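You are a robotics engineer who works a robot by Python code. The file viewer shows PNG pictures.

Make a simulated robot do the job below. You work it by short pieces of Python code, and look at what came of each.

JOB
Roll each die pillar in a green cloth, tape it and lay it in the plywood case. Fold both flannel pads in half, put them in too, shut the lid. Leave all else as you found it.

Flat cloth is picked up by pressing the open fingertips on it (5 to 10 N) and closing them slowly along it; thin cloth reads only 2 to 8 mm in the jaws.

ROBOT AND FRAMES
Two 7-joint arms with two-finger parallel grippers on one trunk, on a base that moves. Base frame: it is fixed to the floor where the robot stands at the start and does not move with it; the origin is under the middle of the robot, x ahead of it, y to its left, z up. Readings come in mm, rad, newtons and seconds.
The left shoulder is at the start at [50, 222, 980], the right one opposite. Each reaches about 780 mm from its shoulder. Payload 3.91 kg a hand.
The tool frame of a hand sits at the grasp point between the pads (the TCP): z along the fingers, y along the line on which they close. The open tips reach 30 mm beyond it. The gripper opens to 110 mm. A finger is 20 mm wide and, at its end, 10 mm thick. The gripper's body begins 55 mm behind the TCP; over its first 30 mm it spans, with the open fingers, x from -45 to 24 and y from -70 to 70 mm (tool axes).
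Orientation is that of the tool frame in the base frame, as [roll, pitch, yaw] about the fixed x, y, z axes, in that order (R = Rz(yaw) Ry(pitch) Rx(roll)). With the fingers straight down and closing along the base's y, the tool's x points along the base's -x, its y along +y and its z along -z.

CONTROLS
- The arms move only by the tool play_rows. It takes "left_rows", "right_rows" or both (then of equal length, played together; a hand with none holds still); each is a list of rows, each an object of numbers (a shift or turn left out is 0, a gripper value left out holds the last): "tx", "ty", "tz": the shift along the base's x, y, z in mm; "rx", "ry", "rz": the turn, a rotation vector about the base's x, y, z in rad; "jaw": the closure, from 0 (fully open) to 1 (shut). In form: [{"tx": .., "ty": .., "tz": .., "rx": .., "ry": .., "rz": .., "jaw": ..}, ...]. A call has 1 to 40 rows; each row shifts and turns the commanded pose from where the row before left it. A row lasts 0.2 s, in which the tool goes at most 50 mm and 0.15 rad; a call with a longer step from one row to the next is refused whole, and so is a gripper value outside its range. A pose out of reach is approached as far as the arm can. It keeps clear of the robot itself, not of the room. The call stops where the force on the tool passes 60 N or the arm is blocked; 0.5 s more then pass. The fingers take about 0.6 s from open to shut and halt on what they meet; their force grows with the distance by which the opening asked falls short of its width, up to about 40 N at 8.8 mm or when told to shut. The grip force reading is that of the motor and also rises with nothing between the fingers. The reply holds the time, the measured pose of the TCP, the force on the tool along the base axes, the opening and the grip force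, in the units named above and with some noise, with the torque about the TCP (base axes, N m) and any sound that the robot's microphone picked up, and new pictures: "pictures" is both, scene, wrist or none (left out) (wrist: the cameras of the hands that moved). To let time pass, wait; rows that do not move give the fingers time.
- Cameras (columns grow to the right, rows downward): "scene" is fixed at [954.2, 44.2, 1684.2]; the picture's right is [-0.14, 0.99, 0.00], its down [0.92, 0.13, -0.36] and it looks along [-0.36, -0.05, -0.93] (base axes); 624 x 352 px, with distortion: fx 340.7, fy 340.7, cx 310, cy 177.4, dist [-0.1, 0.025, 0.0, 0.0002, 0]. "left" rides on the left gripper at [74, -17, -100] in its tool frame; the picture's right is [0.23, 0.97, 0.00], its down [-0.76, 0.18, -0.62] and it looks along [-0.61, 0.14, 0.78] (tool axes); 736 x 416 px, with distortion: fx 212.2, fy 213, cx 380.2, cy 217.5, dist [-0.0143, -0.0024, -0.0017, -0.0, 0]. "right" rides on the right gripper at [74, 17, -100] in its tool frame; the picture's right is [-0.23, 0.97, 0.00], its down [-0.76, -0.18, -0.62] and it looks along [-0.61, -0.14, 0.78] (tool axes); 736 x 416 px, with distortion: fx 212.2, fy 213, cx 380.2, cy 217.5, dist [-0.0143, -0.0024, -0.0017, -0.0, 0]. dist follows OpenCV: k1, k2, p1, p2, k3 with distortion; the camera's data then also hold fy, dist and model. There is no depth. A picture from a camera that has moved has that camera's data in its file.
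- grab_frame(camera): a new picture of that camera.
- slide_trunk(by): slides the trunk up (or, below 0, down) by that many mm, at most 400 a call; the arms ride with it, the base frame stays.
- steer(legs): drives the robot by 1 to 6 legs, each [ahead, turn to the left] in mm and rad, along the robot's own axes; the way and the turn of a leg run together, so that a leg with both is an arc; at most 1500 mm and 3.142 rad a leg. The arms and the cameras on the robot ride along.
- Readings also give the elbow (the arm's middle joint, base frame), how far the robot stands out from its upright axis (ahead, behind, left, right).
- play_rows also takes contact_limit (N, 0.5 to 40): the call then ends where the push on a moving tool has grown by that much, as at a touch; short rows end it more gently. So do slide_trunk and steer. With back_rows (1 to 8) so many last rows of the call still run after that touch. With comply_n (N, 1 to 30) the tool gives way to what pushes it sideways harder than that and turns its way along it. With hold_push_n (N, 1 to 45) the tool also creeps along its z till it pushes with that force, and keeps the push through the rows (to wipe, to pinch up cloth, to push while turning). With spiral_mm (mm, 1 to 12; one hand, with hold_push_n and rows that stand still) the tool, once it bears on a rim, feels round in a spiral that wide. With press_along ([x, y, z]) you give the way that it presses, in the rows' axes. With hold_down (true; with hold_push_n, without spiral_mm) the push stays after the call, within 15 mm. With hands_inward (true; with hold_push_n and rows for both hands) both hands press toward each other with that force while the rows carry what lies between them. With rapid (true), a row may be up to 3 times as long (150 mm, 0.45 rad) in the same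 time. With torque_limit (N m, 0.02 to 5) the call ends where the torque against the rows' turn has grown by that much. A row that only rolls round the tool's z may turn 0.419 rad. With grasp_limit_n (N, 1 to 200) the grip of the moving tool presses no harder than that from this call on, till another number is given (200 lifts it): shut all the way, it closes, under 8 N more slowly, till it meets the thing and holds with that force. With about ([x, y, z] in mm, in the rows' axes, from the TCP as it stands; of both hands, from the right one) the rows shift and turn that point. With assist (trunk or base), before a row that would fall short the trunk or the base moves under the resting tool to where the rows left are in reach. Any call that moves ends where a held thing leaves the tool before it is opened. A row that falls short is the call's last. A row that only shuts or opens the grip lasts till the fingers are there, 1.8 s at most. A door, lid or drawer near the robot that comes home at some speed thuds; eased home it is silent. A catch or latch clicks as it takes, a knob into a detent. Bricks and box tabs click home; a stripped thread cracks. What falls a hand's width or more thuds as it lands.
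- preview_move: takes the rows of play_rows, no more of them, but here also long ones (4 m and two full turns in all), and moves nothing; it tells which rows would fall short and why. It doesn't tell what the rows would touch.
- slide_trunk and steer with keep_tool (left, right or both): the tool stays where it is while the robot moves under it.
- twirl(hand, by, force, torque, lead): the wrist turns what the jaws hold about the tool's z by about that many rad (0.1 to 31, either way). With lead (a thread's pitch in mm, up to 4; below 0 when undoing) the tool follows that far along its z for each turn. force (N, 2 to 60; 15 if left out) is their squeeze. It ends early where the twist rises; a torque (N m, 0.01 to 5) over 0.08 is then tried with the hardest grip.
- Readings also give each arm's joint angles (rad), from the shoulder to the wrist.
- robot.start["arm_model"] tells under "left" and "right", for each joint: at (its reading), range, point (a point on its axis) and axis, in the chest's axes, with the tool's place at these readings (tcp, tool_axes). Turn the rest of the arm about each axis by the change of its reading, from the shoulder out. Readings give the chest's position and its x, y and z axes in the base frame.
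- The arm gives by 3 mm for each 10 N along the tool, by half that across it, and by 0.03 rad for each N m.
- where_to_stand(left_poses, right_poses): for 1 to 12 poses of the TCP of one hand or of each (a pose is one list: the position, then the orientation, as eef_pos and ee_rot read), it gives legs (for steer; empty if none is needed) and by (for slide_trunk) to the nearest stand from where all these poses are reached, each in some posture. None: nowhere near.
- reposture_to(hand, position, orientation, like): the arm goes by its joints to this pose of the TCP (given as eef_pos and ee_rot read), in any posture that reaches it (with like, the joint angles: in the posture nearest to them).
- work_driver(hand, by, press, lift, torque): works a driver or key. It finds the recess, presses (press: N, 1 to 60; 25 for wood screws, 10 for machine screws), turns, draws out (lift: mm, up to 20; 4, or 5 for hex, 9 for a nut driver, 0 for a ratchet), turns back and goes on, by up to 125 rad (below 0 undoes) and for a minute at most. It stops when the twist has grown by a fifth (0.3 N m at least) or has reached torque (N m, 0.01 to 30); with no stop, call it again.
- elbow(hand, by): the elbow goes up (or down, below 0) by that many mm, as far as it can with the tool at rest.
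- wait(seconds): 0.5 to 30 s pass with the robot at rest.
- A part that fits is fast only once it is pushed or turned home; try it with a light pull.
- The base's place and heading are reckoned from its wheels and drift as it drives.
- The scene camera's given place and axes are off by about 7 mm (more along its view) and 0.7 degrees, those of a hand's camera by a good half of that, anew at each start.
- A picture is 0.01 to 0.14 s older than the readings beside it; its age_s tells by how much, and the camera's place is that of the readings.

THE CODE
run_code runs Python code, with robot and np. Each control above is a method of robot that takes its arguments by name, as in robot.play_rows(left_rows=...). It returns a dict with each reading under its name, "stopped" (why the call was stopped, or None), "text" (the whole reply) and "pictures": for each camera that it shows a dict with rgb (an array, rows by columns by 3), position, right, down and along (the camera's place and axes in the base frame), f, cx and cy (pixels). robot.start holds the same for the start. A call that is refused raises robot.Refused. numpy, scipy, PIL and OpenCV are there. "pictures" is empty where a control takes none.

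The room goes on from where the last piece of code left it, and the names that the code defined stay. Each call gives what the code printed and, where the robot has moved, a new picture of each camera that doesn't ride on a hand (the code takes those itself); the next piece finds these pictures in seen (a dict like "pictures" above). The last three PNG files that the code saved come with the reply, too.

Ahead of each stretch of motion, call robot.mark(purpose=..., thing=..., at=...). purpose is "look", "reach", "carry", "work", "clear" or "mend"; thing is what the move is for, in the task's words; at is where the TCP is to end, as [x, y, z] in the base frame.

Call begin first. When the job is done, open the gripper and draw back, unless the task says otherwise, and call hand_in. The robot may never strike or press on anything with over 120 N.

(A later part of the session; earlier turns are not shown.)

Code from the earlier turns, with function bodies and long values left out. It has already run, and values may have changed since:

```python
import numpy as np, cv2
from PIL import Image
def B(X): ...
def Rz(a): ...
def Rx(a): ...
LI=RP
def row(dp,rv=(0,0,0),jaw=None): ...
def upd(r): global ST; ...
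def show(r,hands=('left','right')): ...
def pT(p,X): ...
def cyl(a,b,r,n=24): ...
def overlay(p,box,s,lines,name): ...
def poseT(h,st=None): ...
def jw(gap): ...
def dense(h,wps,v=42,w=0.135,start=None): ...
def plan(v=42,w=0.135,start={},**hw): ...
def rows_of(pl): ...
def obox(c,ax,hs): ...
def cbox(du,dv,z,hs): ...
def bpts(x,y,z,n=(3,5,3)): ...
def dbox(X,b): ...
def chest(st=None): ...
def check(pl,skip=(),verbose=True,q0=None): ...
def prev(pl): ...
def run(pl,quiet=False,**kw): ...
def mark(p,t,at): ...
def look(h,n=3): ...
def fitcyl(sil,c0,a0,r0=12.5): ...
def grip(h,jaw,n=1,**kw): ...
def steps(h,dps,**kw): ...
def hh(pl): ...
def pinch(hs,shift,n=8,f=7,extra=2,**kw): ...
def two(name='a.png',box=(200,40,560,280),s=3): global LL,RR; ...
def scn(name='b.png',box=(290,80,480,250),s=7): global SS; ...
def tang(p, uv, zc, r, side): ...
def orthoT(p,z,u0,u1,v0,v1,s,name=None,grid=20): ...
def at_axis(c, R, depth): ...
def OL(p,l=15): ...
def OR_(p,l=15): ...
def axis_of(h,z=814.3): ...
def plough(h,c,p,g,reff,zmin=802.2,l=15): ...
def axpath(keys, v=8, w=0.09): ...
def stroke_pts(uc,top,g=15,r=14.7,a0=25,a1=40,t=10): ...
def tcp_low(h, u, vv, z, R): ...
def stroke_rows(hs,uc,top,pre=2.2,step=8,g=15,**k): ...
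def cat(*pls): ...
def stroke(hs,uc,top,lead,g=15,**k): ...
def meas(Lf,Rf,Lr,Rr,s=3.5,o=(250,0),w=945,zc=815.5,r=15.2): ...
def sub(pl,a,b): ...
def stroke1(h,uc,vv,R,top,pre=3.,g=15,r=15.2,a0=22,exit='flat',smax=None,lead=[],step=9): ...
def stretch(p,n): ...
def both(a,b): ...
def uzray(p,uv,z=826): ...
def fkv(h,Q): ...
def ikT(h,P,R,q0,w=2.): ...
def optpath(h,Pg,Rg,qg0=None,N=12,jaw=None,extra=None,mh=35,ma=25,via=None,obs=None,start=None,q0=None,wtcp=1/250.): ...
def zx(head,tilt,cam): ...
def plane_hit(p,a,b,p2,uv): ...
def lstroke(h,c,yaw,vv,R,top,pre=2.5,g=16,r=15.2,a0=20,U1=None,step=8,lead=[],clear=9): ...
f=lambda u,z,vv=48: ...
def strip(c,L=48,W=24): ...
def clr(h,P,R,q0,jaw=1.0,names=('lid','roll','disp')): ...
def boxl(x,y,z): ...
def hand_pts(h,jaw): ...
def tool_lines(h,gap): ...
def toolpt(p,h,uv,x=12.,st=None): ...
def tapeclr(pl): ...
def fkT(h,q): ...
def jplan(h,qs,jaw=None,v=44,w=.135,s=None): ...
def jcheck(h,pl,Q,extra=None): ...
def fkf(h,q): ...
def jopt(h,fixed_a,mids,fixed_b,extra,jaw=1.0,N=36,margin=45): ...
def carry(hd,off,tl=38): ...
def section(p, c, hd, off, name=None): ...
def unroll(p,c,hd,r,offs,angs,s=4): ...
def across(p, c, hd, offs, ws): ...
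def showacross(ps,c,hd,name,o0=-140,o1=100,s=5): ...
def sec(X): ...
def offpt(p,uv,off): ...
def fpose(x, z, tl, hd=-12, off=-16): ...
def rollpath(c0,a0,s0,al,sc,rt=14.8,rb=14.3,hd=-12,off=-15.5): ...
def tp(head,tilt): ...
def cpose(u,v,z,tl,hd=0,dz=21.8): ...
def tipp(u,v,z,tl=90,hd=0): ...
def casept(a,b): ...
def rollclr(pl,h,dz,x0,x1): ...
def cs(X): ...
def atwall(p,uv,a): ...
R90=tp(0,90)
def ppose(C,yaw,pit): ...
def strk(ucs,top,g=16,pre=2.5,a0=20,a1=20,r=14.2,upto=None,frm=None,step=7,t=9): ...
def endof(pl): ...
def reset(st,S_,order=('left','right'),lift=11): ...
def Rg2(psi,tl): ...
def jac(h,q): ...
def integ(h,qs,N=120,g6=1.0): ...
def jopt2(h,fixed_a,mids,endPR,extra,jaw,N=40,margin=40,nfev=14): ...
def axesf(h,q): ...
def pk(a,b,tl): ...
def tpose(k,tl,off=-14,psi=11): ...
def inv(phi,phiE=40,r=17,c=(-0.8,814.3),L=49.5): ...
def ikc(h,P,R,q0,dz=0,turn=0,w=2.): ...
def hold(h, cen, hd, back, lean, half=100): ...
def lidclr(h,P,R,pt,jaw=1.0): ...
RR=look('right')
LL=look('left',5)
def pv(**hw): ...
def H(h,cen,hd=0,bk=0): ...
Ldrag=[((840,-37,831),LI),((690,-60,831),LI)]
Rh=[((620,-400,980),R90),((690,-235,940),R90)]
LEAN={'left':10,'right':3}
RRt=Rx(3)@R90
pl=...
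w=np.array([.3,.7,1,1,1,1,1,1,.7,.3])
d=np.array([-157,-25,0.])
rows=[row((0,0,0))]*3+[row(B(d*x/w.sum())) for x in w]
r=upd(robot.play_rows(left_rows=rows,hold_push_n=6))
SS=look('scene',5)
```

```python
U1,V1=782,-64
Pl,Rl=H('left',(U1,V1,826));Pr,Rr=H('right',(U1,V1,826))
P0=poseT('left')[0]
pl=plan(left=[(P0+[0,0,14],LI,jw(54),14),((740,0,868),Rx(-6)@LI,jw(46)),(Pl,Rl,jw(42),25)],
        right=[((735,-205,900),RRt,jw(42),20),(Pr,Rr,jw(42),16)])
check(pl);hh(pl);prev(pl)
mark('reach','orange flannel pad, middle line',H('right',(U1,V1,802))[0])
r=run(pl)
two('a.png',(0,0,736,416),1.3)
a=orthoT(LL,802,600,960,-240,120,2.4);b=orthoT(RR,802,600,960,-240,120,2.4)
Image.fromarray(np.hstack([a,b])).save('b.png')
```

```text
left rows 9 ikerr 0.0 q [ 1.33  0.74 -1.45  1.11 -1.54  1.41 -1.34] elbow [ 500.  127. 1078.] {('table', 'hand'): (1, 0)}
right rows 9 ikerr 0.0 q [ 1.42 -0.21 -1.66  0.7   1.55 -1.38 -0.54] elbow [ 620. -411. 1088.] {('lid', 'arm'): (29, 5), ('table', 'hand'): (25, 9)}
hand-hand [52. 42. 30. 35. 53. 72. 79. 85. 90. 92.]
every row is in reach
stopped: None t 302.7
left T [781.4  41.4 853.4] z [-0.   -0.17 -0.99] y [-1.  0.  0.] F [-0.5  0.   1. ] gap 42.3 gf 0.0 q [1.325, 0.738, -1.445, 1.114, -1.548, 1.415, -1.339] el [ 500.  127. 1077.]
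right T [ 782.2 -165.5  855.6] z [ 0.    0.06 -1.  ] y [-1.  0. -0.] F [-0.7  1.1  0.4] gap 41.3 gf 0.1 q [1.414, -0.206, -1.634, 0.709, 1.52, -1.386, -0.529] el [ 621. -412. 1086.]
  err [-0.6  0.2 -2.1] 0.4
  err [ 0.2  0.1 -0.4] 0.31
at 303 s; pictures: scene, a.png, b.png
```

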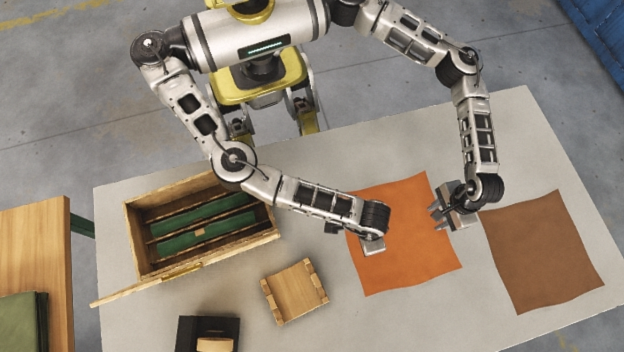

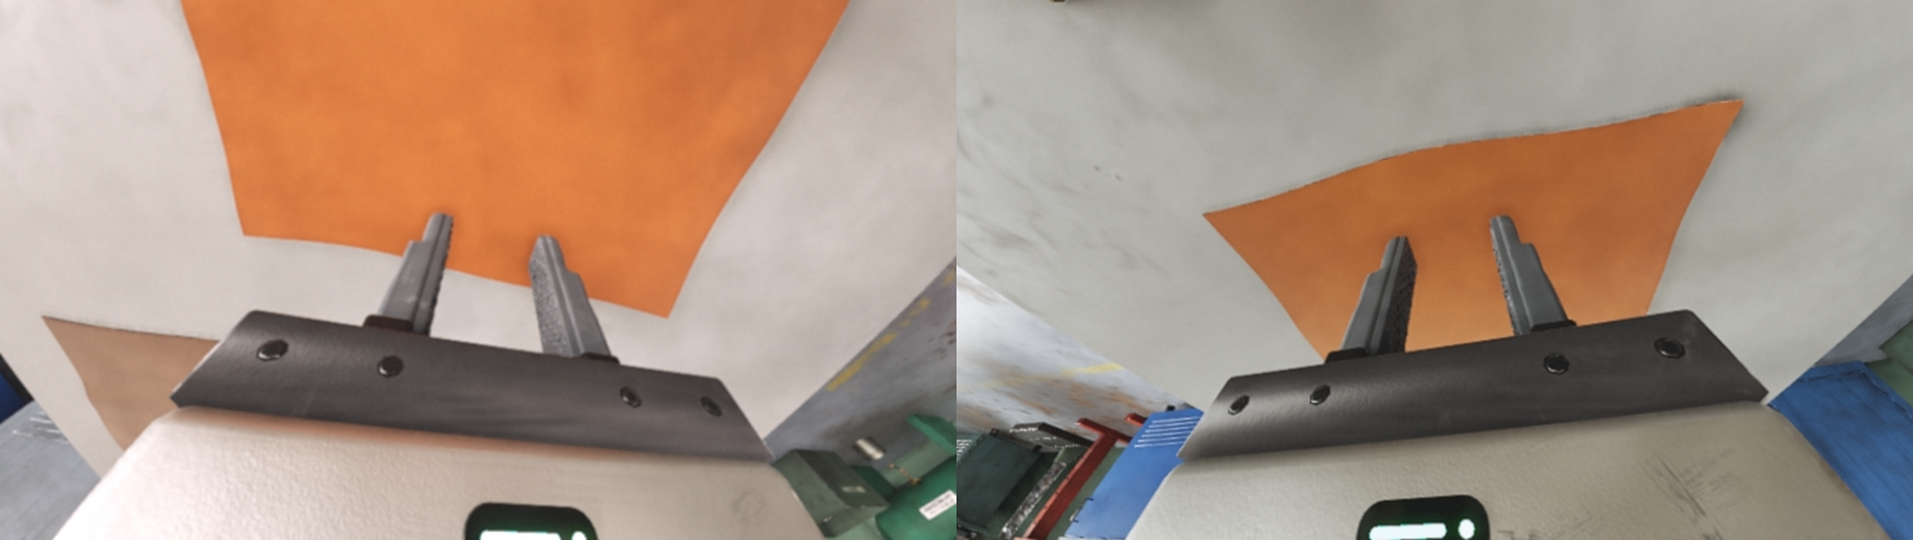

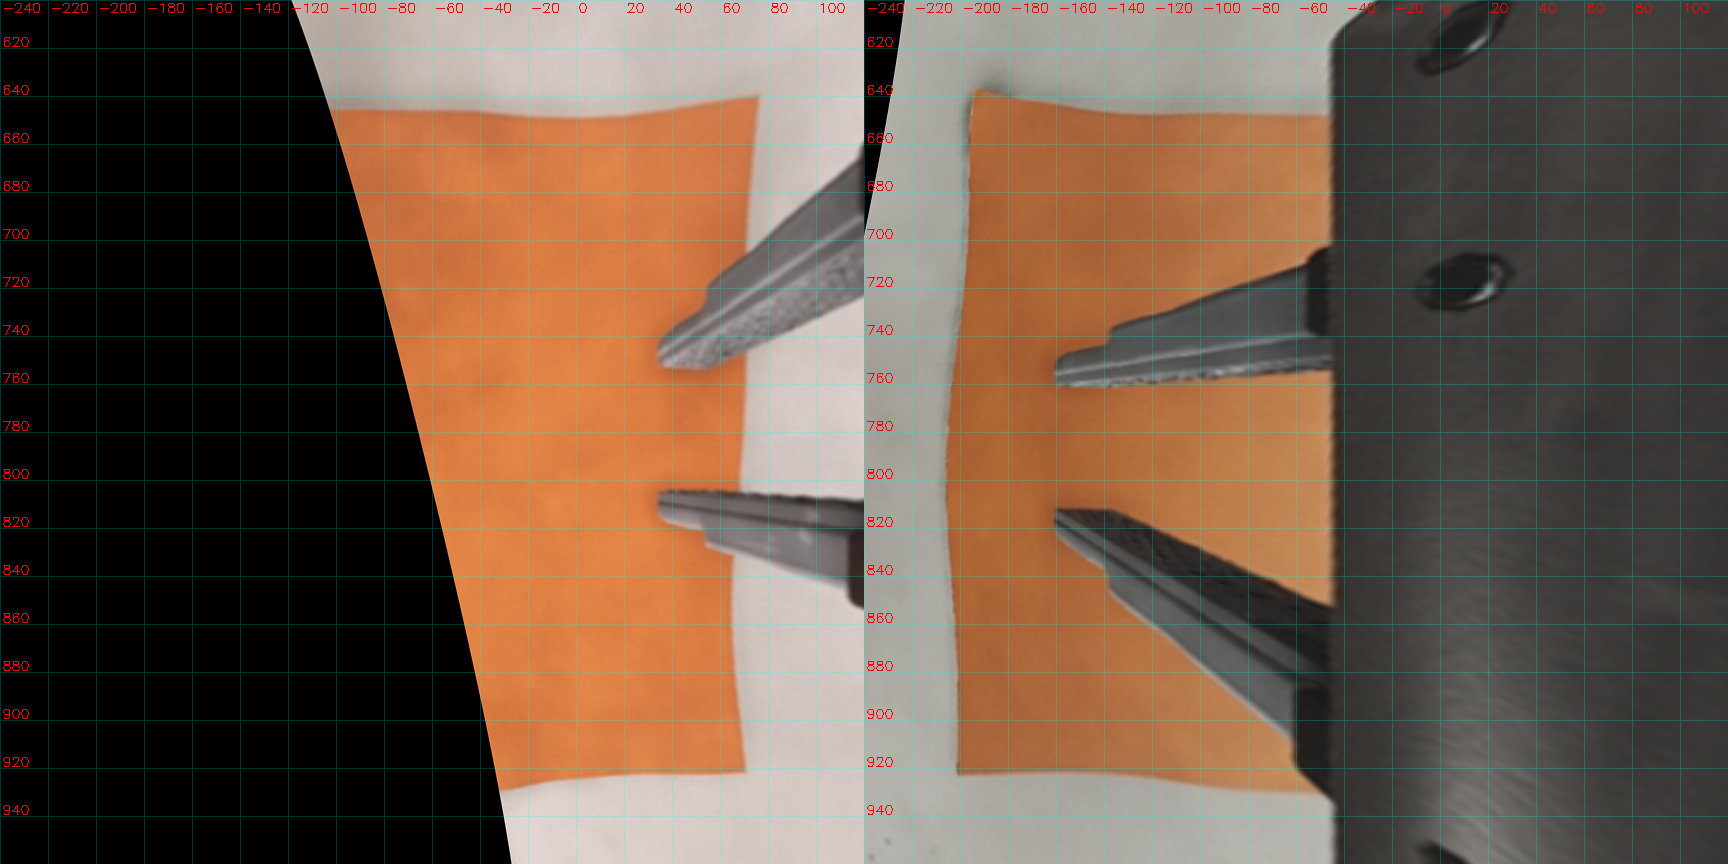

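```python
U1=783.5
Pl,Rl=H('left',(U1,V1,805));Pr,Rr=H('right',(U1,V1,803.8))
pl=plan(left=[(Pl,Rl,None,9)],right=[(Pr,Rr,None,9)])
r=run(pl)
mark('work','orange flannel pad, pinch its middle line',Pr)
r=upd(robot.play_rows(left_rows=[row((0,0,0))]*3,right_rows=[row((0,0,0))]*3,hold_push_n=7));show(r)
r=pinch(['left','right'],(0,0,0),n=9,f=7)
two('a.png',(100,20,636,330),1.8)
```

```text
stopped: None t 304.0
left T [783.2  41.5 834.6] z [-0.   -0.17 -0.98] y [-1.  0.  0.] F [-0.5  0.7  1.7] gap 42.3 gf 0.1 q [1.293, 0.716, -1.45, 1.073, -1.555, 1.382, -1.361] el [ 503.  122. 1069.]
right T [ 783.7 -165.5  833.3] z [-0.    0.05 -1.  ] y [-1. -0.  0.] F [ 0.5 -0.5  1.2] gap 41.3 gf 0.0 q [1.37, -0.241, -1.642, 0.628, 1.501, -1.36, -0.576] el [ 614. -403. 1074.]
  err [-0.3  0.3  0.1] 0.29
  err [ 0.2  0.1 -0.5] 0.23
stopped: None t 305.0
left T [783.5  41.2 832.6] z [-0.   -0.18 -0.98] y [-1. -0.  0.] F [-1.2  1.6  5.3] gap 39.5 gf 0.1 q [1.286, 0.714, -1.447, 1.063, -1.55, 1.375, -1.37] el [ 503.  121. 1068.]
right T [ 783.8 -165.4  832.1] z [-0.    0.05 -1.  ] y [-1. -0.  0.] F [ 1.2 -0.6  6. ] gap 41.3 gf 0.0 q [1.367, -0.244, -1.641, 0.62, 1.499, -1.356, -0.579] el [ 614. -402. 1073.]
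stopped: None t 309.2
left T [783.3  40.  832.5] z [ 0.01 -0.18 -0.98] y [-1.   -0.   -0.01] F [-0.8  0.7  6.7] gap 2.1 gf 39.9 q [1.285, 0.717, -1.445, 1.073, -1.553, 1.37, -1.363] el [ 503.  122. 1067.]
right T [ 783.8 -164.8  832.1] z [ 0.    0.05 -1.  ] y [-1. -0. -0.] F [ 0.8 -0.3  6.8] gap 2.1 gf 39.8 q [1.365, -0.244, -1.637, 0.623, 1.494, -1.354, -0.579] el [ 614. -402. 1072.]
at 309 s; pictures: scene, a.png
```

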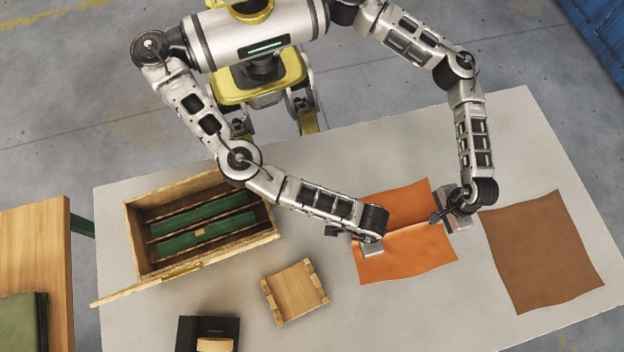

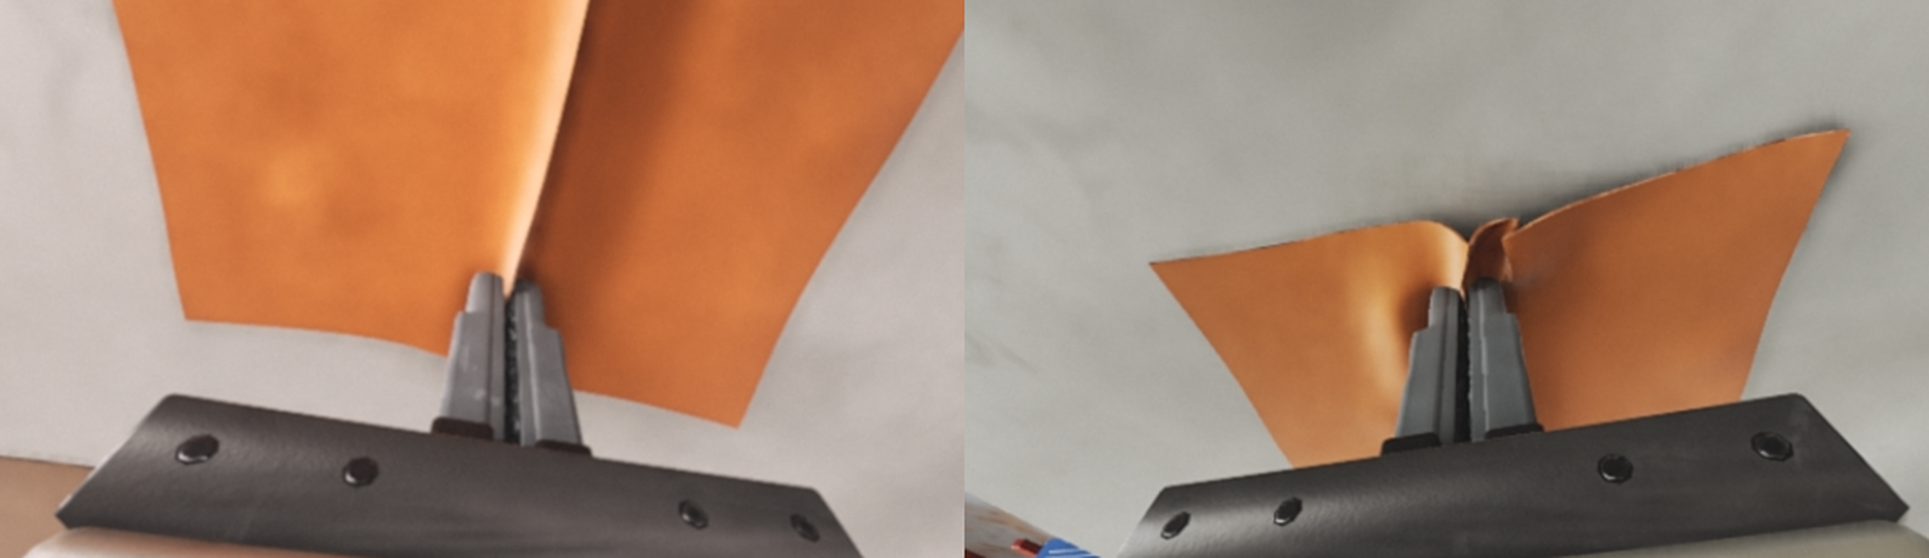

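```python
OFF={h:poseT(h)[0]-H(h,(U1,V1,802))[0] for h in ('left','right')};print(OFF)
def duo(keys,v=30,start={},jaw=None):
    d={h:[] for h in ('left','right')}
    for k in keys:
        for h in d:
            P,R=H(h,k[0],k[1],k[2]);d[h].append((P,R,k[4] if len(k)>4 else jaw,k[3] if len(k)>3 else v))
    # same timing for both hands
    pl_=plan(v=v,start=start,**d);return pl_
def span(pl):
    a=pl['left'][0]+30*pl['left'][1][:,:,2];b=pl['right'][0]+30*pl['right'][1][:,:,2]
    print('span',np.linalg.norm(a-b,axis=1).round(1))
pl=duo([((U1-2,V1,830),0,0,18),((U1-10,V1-3,900),0,2,28),((U1-28,V1-12,965),0,6,24)])
span(pl);check(pl);prev(pl)
mark('work','fold the orange flannel pad in half',pl['right'][0][-1])
r=run(pl)
two('a.png',(0,0,736,416),1.3)
scn('b.png',(300,130,500,300),5)
```

```text
{'left': array([-0.16, -1.17,  0.96]), 'right': array([0.27, 0.82, 0.14])}
span [197.9 198.8 200.  200.2 200.  200.  200.  200.  200. ]
left rows 8 ikerr 0.0 q [ 1.53  0.91 -1.35  1.46 -1.5   1.59 -1.14] elbow [ 466.  160. 1129.] {('table', 'hand'): (1, 0)}
right rows 8 ikerr 0.0 q [ 1.66 -0.04 -1.53  1.14  1.55 -1.57 -0.27] elbow [ 637. -459. 1160.] {('lid', 'arm'): (39, 2), ('table', 'hand'): (1, 0)}
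every row is in reach
stopped: None t 311.2
left T [751.8  29.6 991.3] z [ 0.1  -0.18 -0.98] y [-0.99  0.   -0.1 ] F [ 0.9 -2.7  0.6] gap 2.1 gf 39.8 q [1.511, 0.913, -1.339, 1.461, -1.506, 1.588, -1.148] el [ 467.  161. 1127.]
right T [ 751.8 -177.3  991.6] z [ 0.1   0.06 -0.99] y [-0.99 -0.   -0.1 ] F [1.2 3.1 0.3] gap 2.1 gf 39.6 q [1.653, -0.038, -1.529, 1.147, 1.548, -1.562, -0.272] el [ 638. -460. 1159.]
  err [-0.6  0.4 -3.1] 0.31
  err [-0.6  0.2 -3.2] 0.37
at 313 s; pictures: scene, a.png, b.png
```

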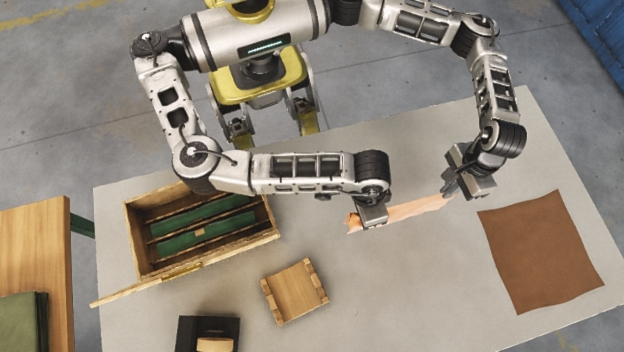

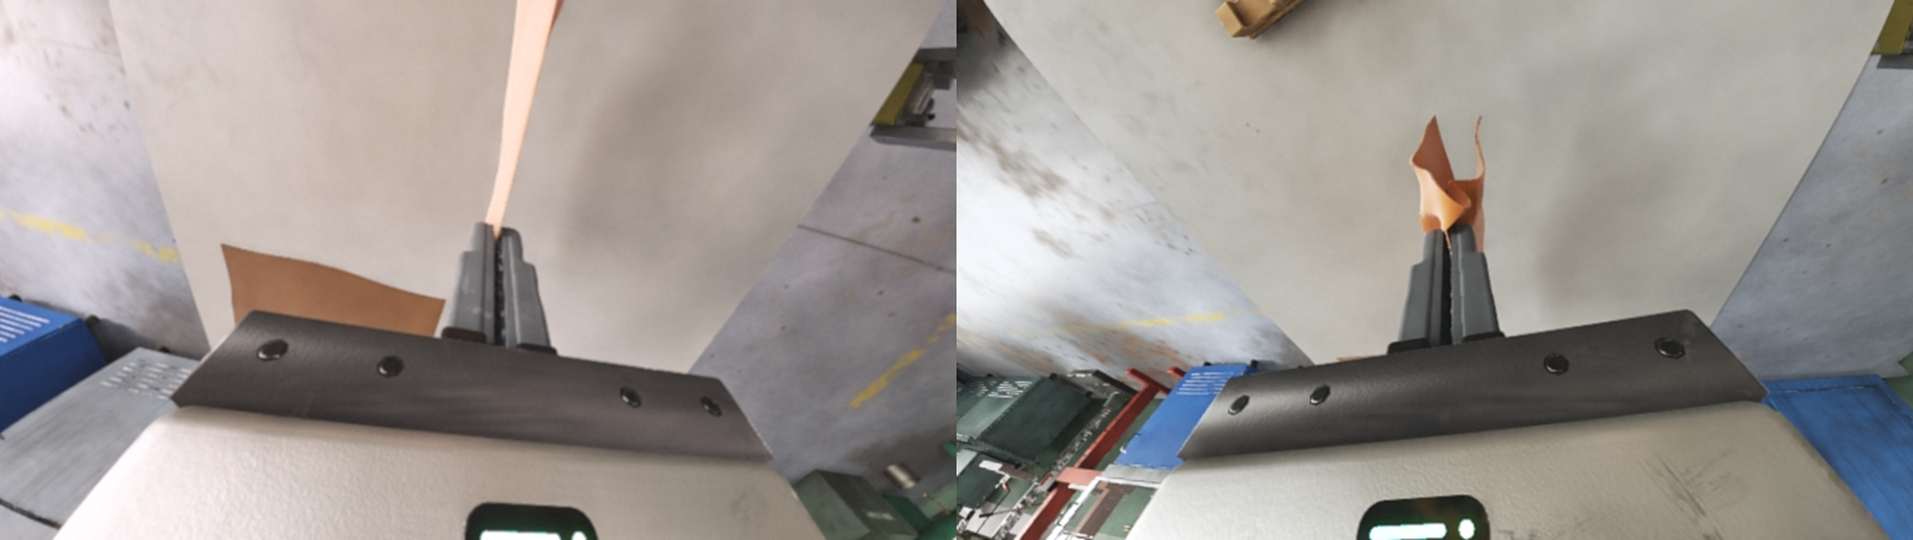

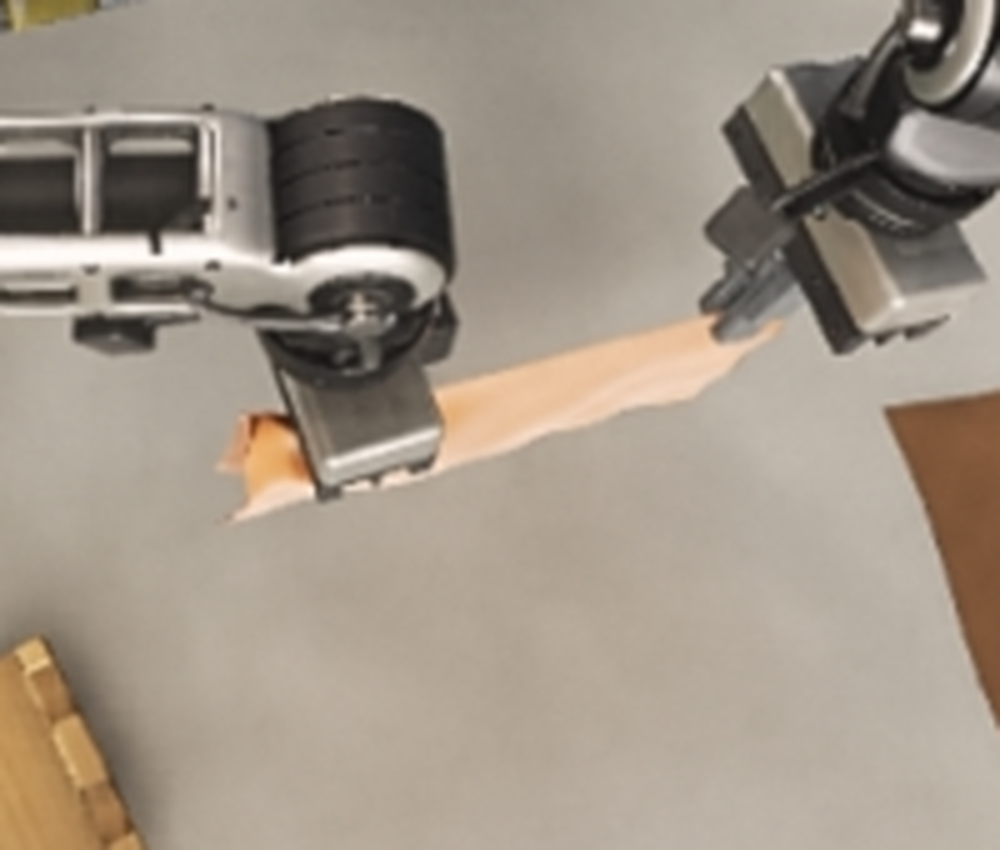

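```python
HALF=99
def H(h,cen,hd=0,bk=0): return hold(h,cen,hd,bk,LEAN[h],HALF)
pl=duo([((725,-150,958),0,8,36),((685,-205,928),0,10,32),((635,-220,897),0,8,26),((575,-222,858),0,3,24),((528,-222,824),0,0,20),((508,-222,809),0,0,12)])
span(pl);check(pl);hh(pl);prev(pl)
```

```text
span [200.  199.8 199.5 199.2 199.  198.5 198.3 198.1 198.  198.  198.  198.  198.  198.  198.  198.  198. ]
left rows 16 ikerr 0.0 q [ 1.13  1.08 -1.61  2.45 -1.98  1.3  -0.3 ] elbow [ 409.  184. 1065.] {('table', 'hand'): (7, 16)}
right rows 16 ikerr 0.0 q [ 1.32  0.41 -1.81  2.32  1.15 -1.44  0.5 ] elbow [ 630. -592. 1060.] {('lid', 'hand'): (33, 5), ('front', 'hand'): (26, 16), ('wl', 'hand'): (29, 16), ('table', 'hand'): (8, 16)}
hand-hand [92. 92. 91. 91. 91. 90. 90. 90. 90. 90. 90. 90. 90. 90. 90. 90. 90.]
every row is in reach
at 313 s; pictures: scene
```

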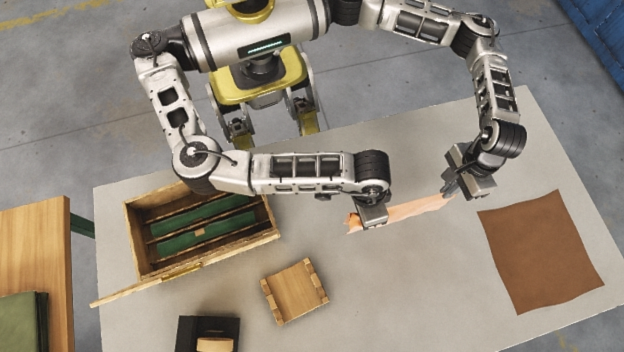

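```python
mark('work','fold the orange flannel pad in half',pl['right'][0][-1])
r=run(pl)
two('a.png',(0,0,736,416),1.3)
SS=look('scene',5);orthoT(SS,803,440,760,-420,-20,3,'b.png')
```

```text
stopped: None t 316.6
left T [ 508.4 -118.3  838.3] z [-0.   -0.17 -0.99] y [-1. -0.  0.] F [ 1.1 -1.3  3.4] gap 2.1 gf 40.1 q [1.126, 1.072, -1.597, 2.447, -1.979, 1.309, -0.297] el [ 411.  183. 1063.]
right T [ 508.2 -323.1  839.1] z [ 0.01  0.05 -1.  ] y [-1.    0.01 -0.01] F [-0.2  1.9  0.8] gap 2.1 gf 39.9 q [1.332, 0.401, -1.81, 2.323, 1.148, -1.447, 0.52] el [ 631. -591. 1061.]
  err [ 0.4 -0.5 -0.2] 0.32
  err [ 0.2 -0.5  0.1] 0.61
at 317 s; pictures: scene, a.png, b.png
```

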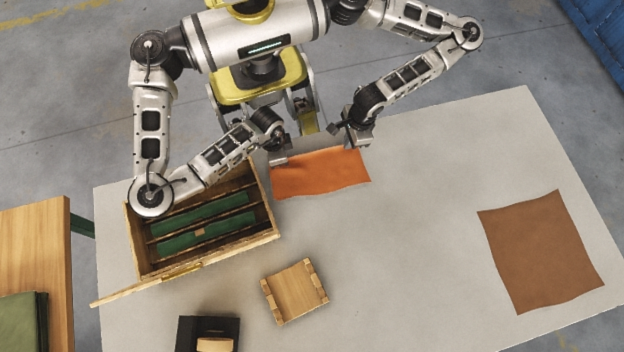

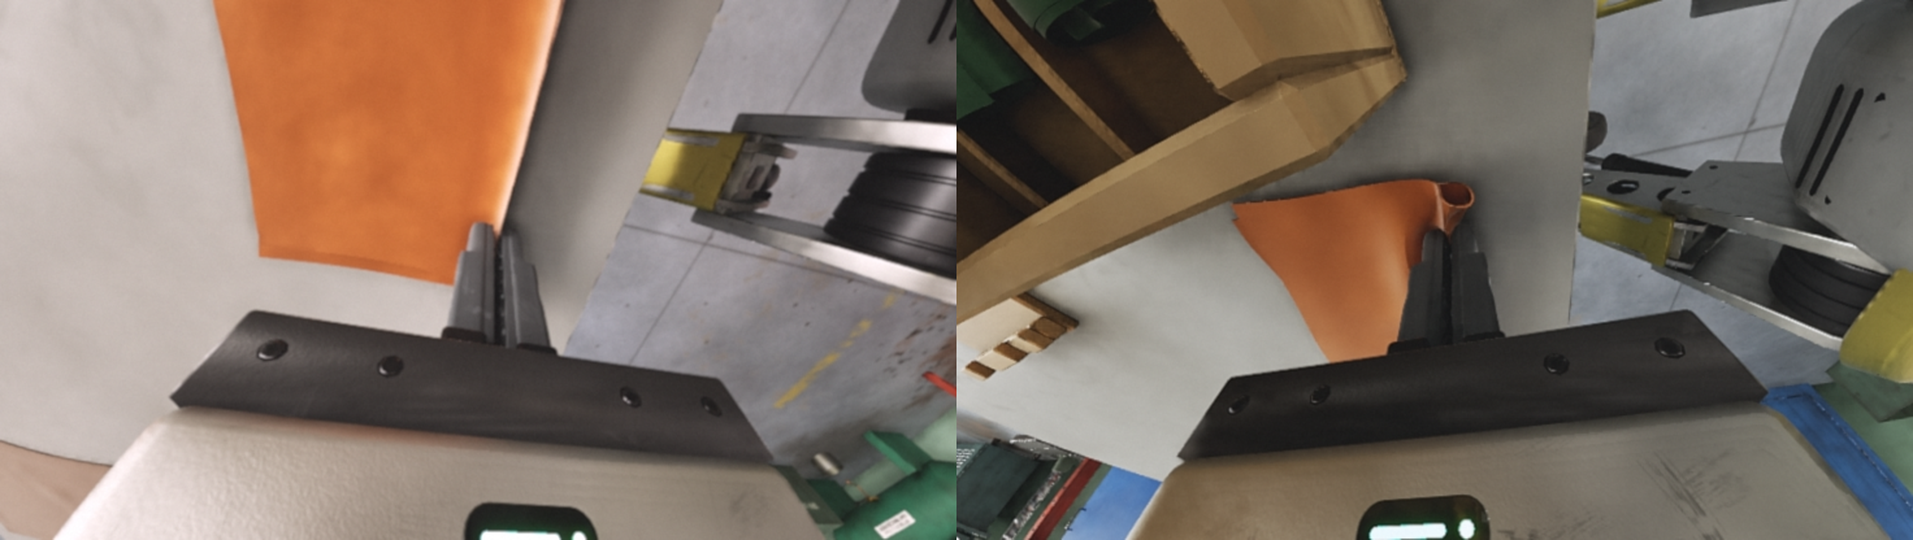

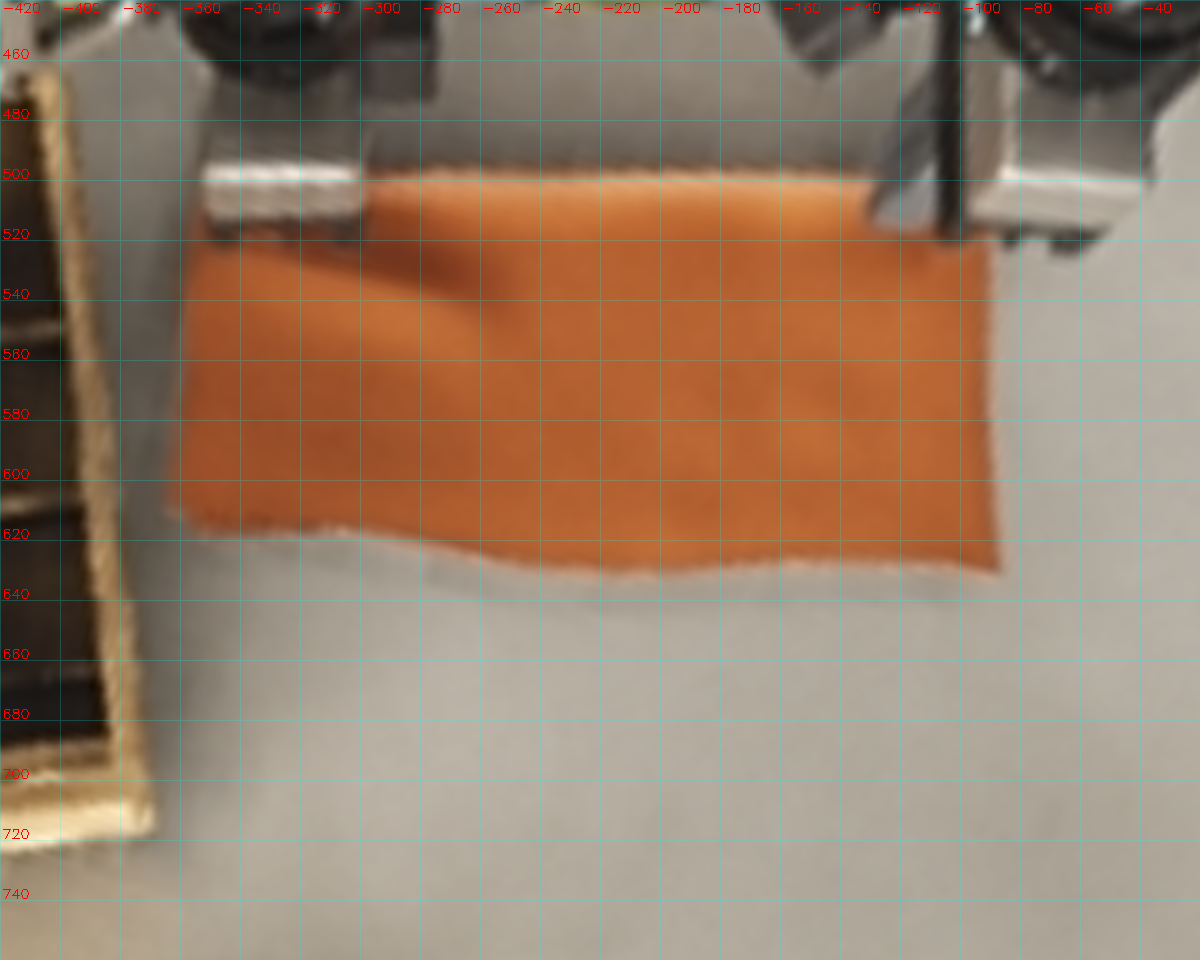

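```python
pl=duo([((505,-222,810),0,0,2,jw(16)),((503,-222,816),0,0,5,jw(34)),((520,-218,860),0,0,22,jw(42))])
span(pl);check(pl);prev(pl)
mark('clear','folded orange flannel pad',pl['right'][0][-1])
r=run(pl)
two('a.png',(0,0,736,416),1.3)
SS=look('scene',5);orthoT(SS,803,440,760,-420,-20,3,'b.png')
a=orthoT(LL,803,440,700,-400,-40,2.4);b=orthoT(RR,803,440,700,-400,-40,2.4)
Image.fromarray(np.hstack([a,b])).save('c.png')
```

```text
span [198.3 198.2 198.  198.  198.  197.9 198.  198. ]
left rows 7 ikerr 4.1 q [ 1.25  1.09 -1.48  2.46 -1.76  1.4  -0.33] elbow [ 413.  186. 1085.] {('table', 'hand'): (7, 1)}
right rows 7 ikerr 0.0 q [ 1.43  0.41 -1.67  2.34  1.34 -1.5   0.48] elbow [ 636. -592. 1091.] {('front', 'hand'): (26, 0), ('wl', 'hand'): (29, 0), ('table', 'hand'): (8, 0)}
every row is in reach
stopped: None t 318.8
left T [ 519.7 -113.   889.7] z [-0.   -0.17 -0.98] y [-1. -0.  0.] F [1.  0.2 1.1] gap 43.0 gf 0.1 q [1.278, 1.101, -1.518, 2.473, -1.759, 1.379, -0.323] el [ 412.  188. 1089.]
right T [ 520.4 -318.   890. ] z [-0.01  0.05 -1.  ] y [-1.   -0.    0.01] F [ 0.9 -0.3 -0.8] gap 43.0 gf 0.0 q [1.428, 0.408, -1.67, 2.328, 1.354, -1.503, 0.476] el [ 636. -592. 1090.]
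  err [-0.3  0.8  0.2] 0.12
  err [0.4 0.5 0. ] 0.53
at 319 s; pictures: scene, a.png, b.png, c.png
```

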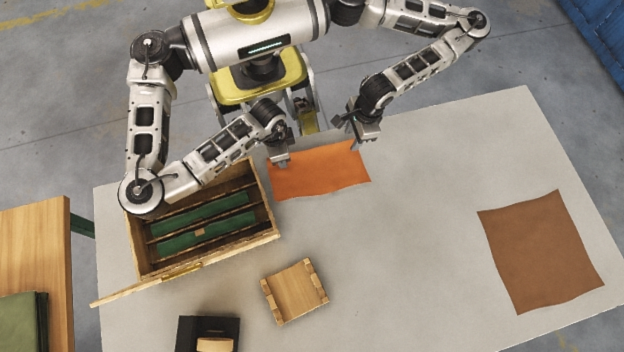

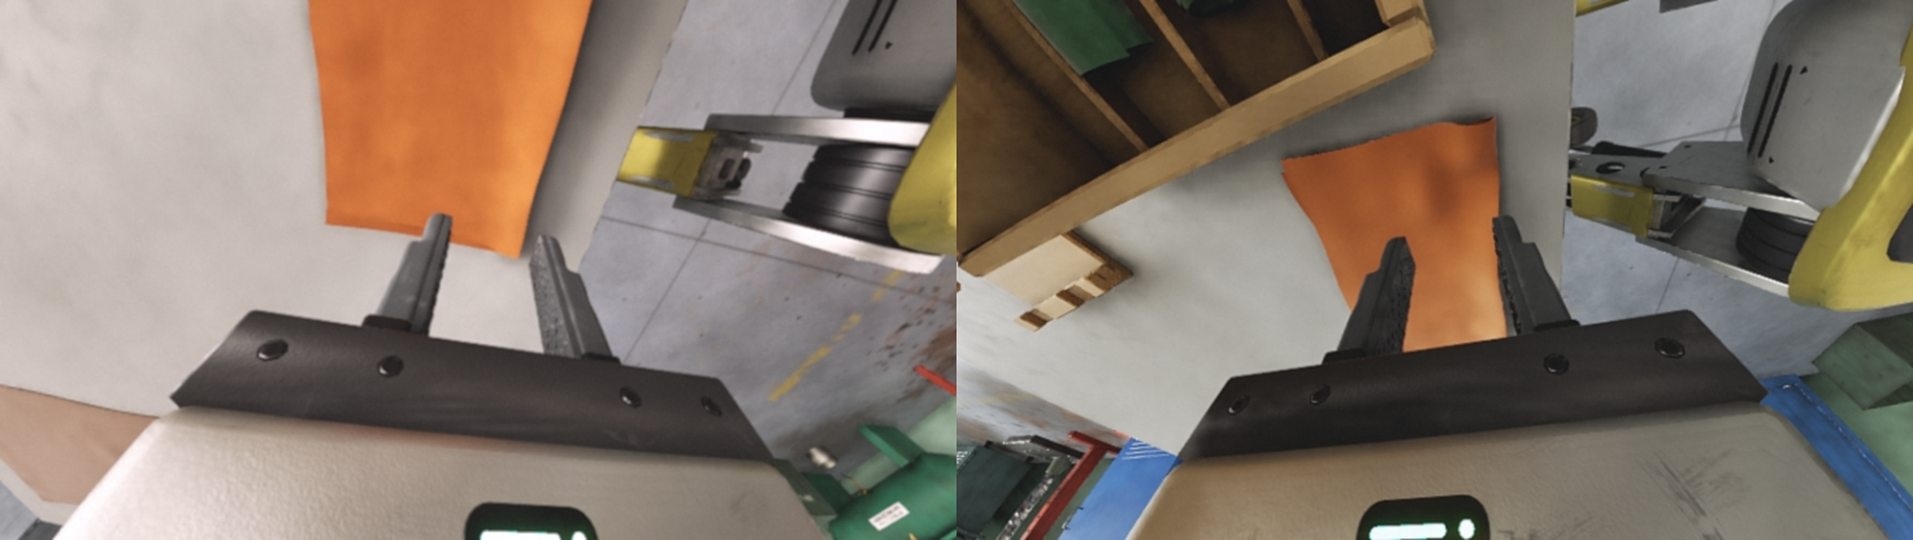

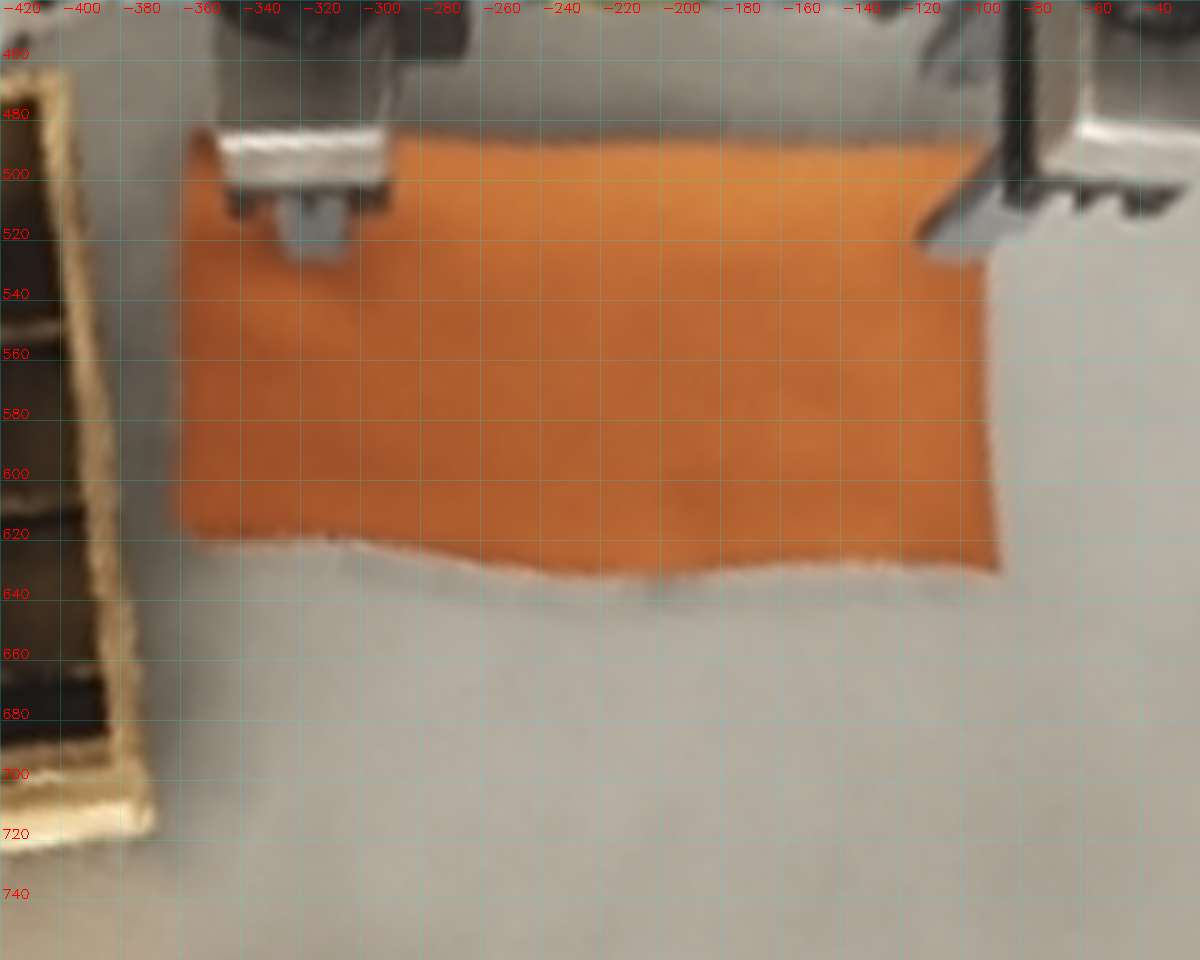

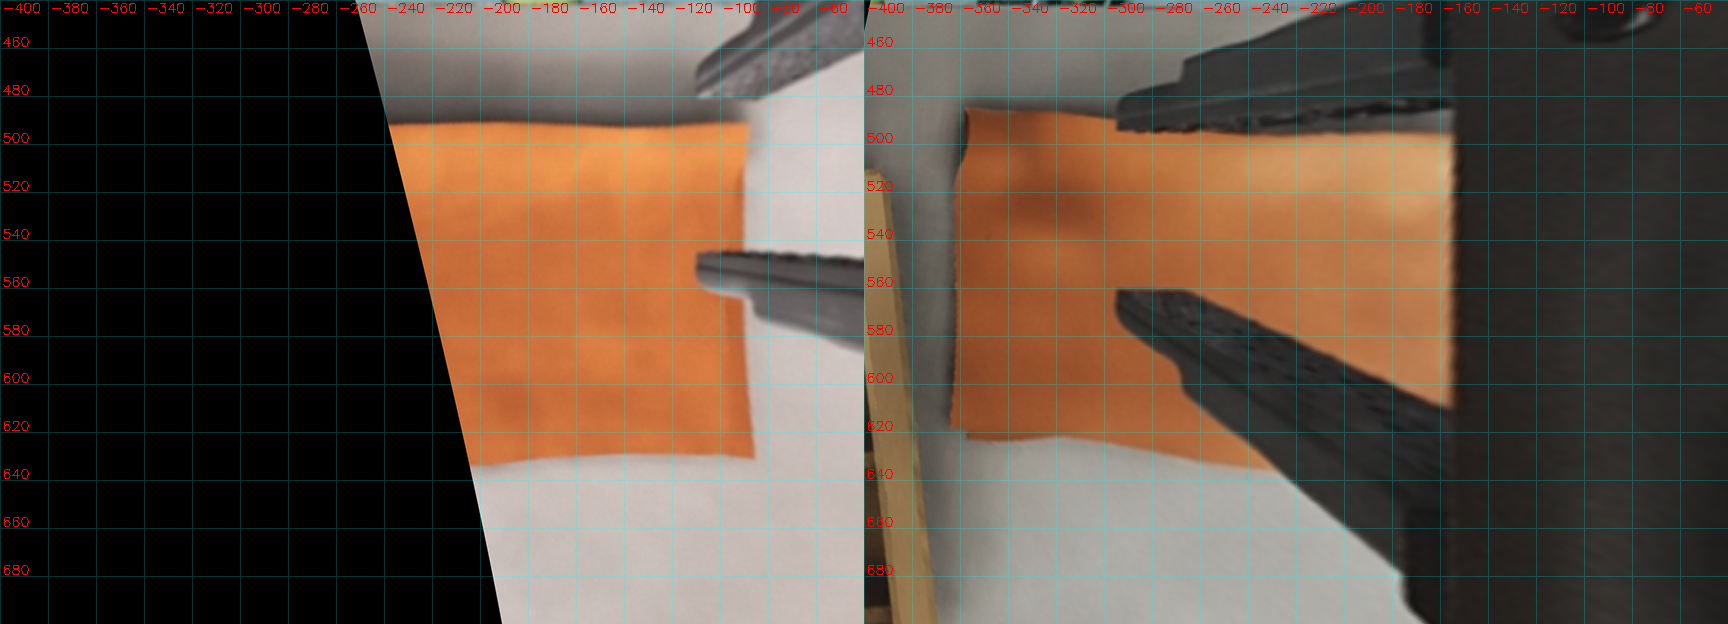

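```python
def ldrag(u,v,z,lean,yaw=-30):
    R=Rz(yaw)@Rx(-lean)@LI
    return np.array([u,v,z+8*abs(R[2,0])])-30*R[:,2],R
Pa,Ra=ldrag(842,208,809,-25)
pl=plan(left=[((600,-40,905),Rz(-6)@Rx(-3)@LI,jw(48)),((760,130,880),Rz(-24)@Rx(18)@LI,jw(55)),(Pa,Ra,jw(55),26)])
check(pl);prev(pl)
dr=plan(v=32,start={'left':ldrag(842,208,802,-25)},left=[ldrag(780,30,802,-18),ldrag(690,-150,802,-8)])
check(dr,q0={'left':check(pl,verbose=False)['left']});hh(dr)
mark('reach','brown flannel pad',ldrag(842,208,802,-25)[0])
r=run(pl)
LL=look('left');a=orthoT(LL,802,740,1000,100,400,3,'a.png')
```

```text
left rows 14 ikerr 2.0 q [ 1.36  0.67 -1.61  0.8  -1.99  1.15 -1.94] elbow [ 515.  112. 1080.] {('table', 'hand'): (8, 14)}
every row is in reach
left rows 13 ikerr 0.0 q [ 1.29  0.52 -1.59  1.76 -1.95  1.54 -0.95] elbow [ 538.   75. 1058.] {('table', 'hand'): (1, 9)}
hand-hand [410. 395. 366. 336. 307. 277. 248. 219. 190. 162. 133. 105.  76.  63.]
stopped: None t 322.1
left T [835.6 196.5 839.4] z [ 0.21  0.37 -0.91] y [-0.87  0.5   0.  ] F [ 0.1 -0.2  0.4] gap 54.2 gf 0.0 q [1.349, 0.668, -1.588, 0.799, -2.005, 1.154, -1.941] el [ 515.  111. 1078.]
  err [-0.1 -0.5 -0.2] 0.09
at 322 s; pictures: scene, a.png
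```

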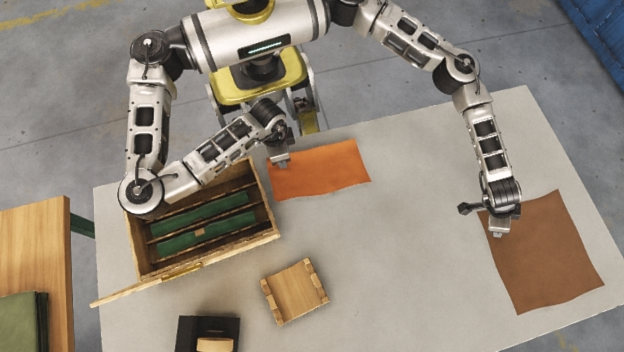

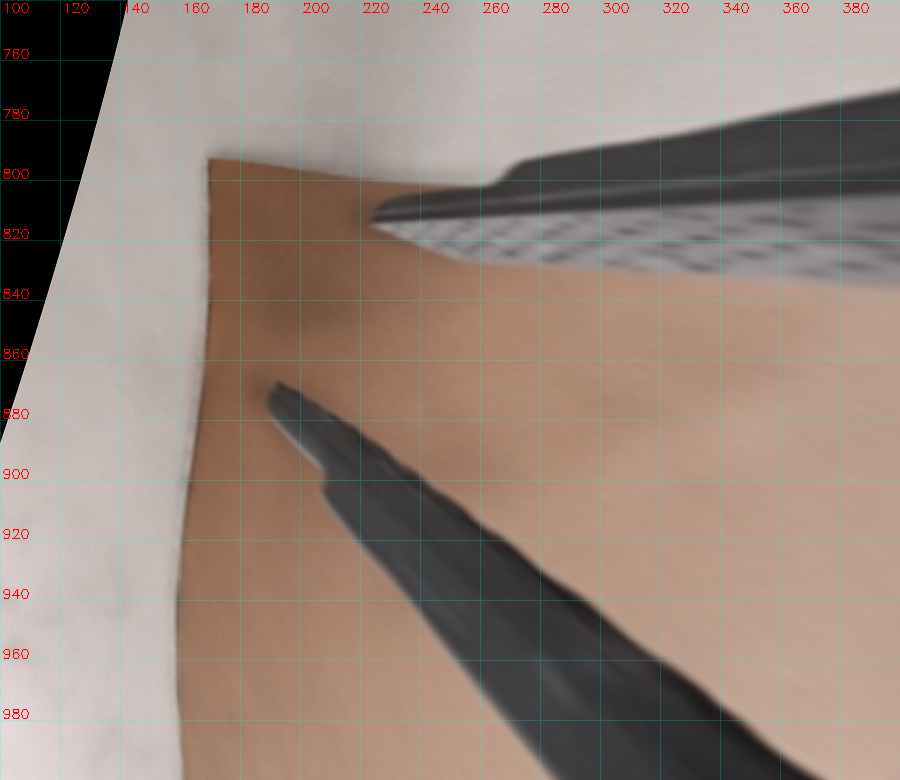

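```python
r=steps('left',[(2,0,-3),(2,0,-2.5)])
mark('carry','brown flannel pad',ldrag(695,-152,802,-12)[0])
r=upd(robot.play_rows(left_rows=[row((0,0,0))]*3,hold_push_n=6,press_along=[0,0,-1]));show(r,['left'])
P,R=poseT('left');tip=P+30*R[:,2];zz=tip[2]-8*abs(R[2,0]);print(tip,zz)
dr=plan(v=32,start={'left':ldrag(tip[0],tip[1],zz,-25)},left=[ldrag(tip[0]-80,tip[1]-180,zz,-19),ldrag(tip[0]-151,tip[1]-360,zz,-12)])
check(dr);hh(dr)
r=run(dr,hold_push_n=6,press_along=[0,0,-1])
SS=look('scene',5);orthoT(SS,802,460,1000,-400,200,2,'b.png')
two('a.png',(0,0,736,416),1.3)
```

```text
stopped: None t 323.0
left T [839.8 196.5 833.4] z [ 0.21  0.37 -0.91] y [-0.87  0.5  -0.  ] F [ 0.4 -0.8  1.3] gap 54.2 gf 0.0 q [1.339, 0.639, -1.585, 0.745, -2.0, 1.134, -1.96] el [ 520.  105. 1074.]
stopped: None t 323.9
left T [839.8 196.9 832.6] z [ 0.21  0.37 -0.91] y [-0.87  0.5   0.  ] F [-0.2 -1.5  6.5] gap 54.2 gf 0.0 q [1.337, 0.635, -1.585, 0.738, -2.0, 1.131, -1.962] el [ 521.  104. 1074.]
[846.15 207.92 805.43] 802.0389174030907
left rows 14 ikerr 0.0 q [ 1.28  0.48 -1.59  1.75 -2.02  1.59 -0.92] elbow [ 543.   64. 1054.] {('table', 'hand'): (1, 11)}
hand-hand [412. 398. 370. 342. 314. 286. 258. 230. 203. 175. 148. 120.  93.  67.  54.]
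stopped: None t 327.1
left T [ 692.7 -156.9  832.8] z [ 0.1   0.18 -0.98] y [-0.87  0.5   0.  ] F [1.9 2.5 6.5] gap 54.2 gf 0.0 q [1.278, 0.475, -1.583, 1.74, -2.019, 1.6, -0.92] el [ 543.   64. 1053.]
  err [ 0.7  0.6 -0.2] 0.34
at 327 s; pictures: scene, b.png, a.png
```

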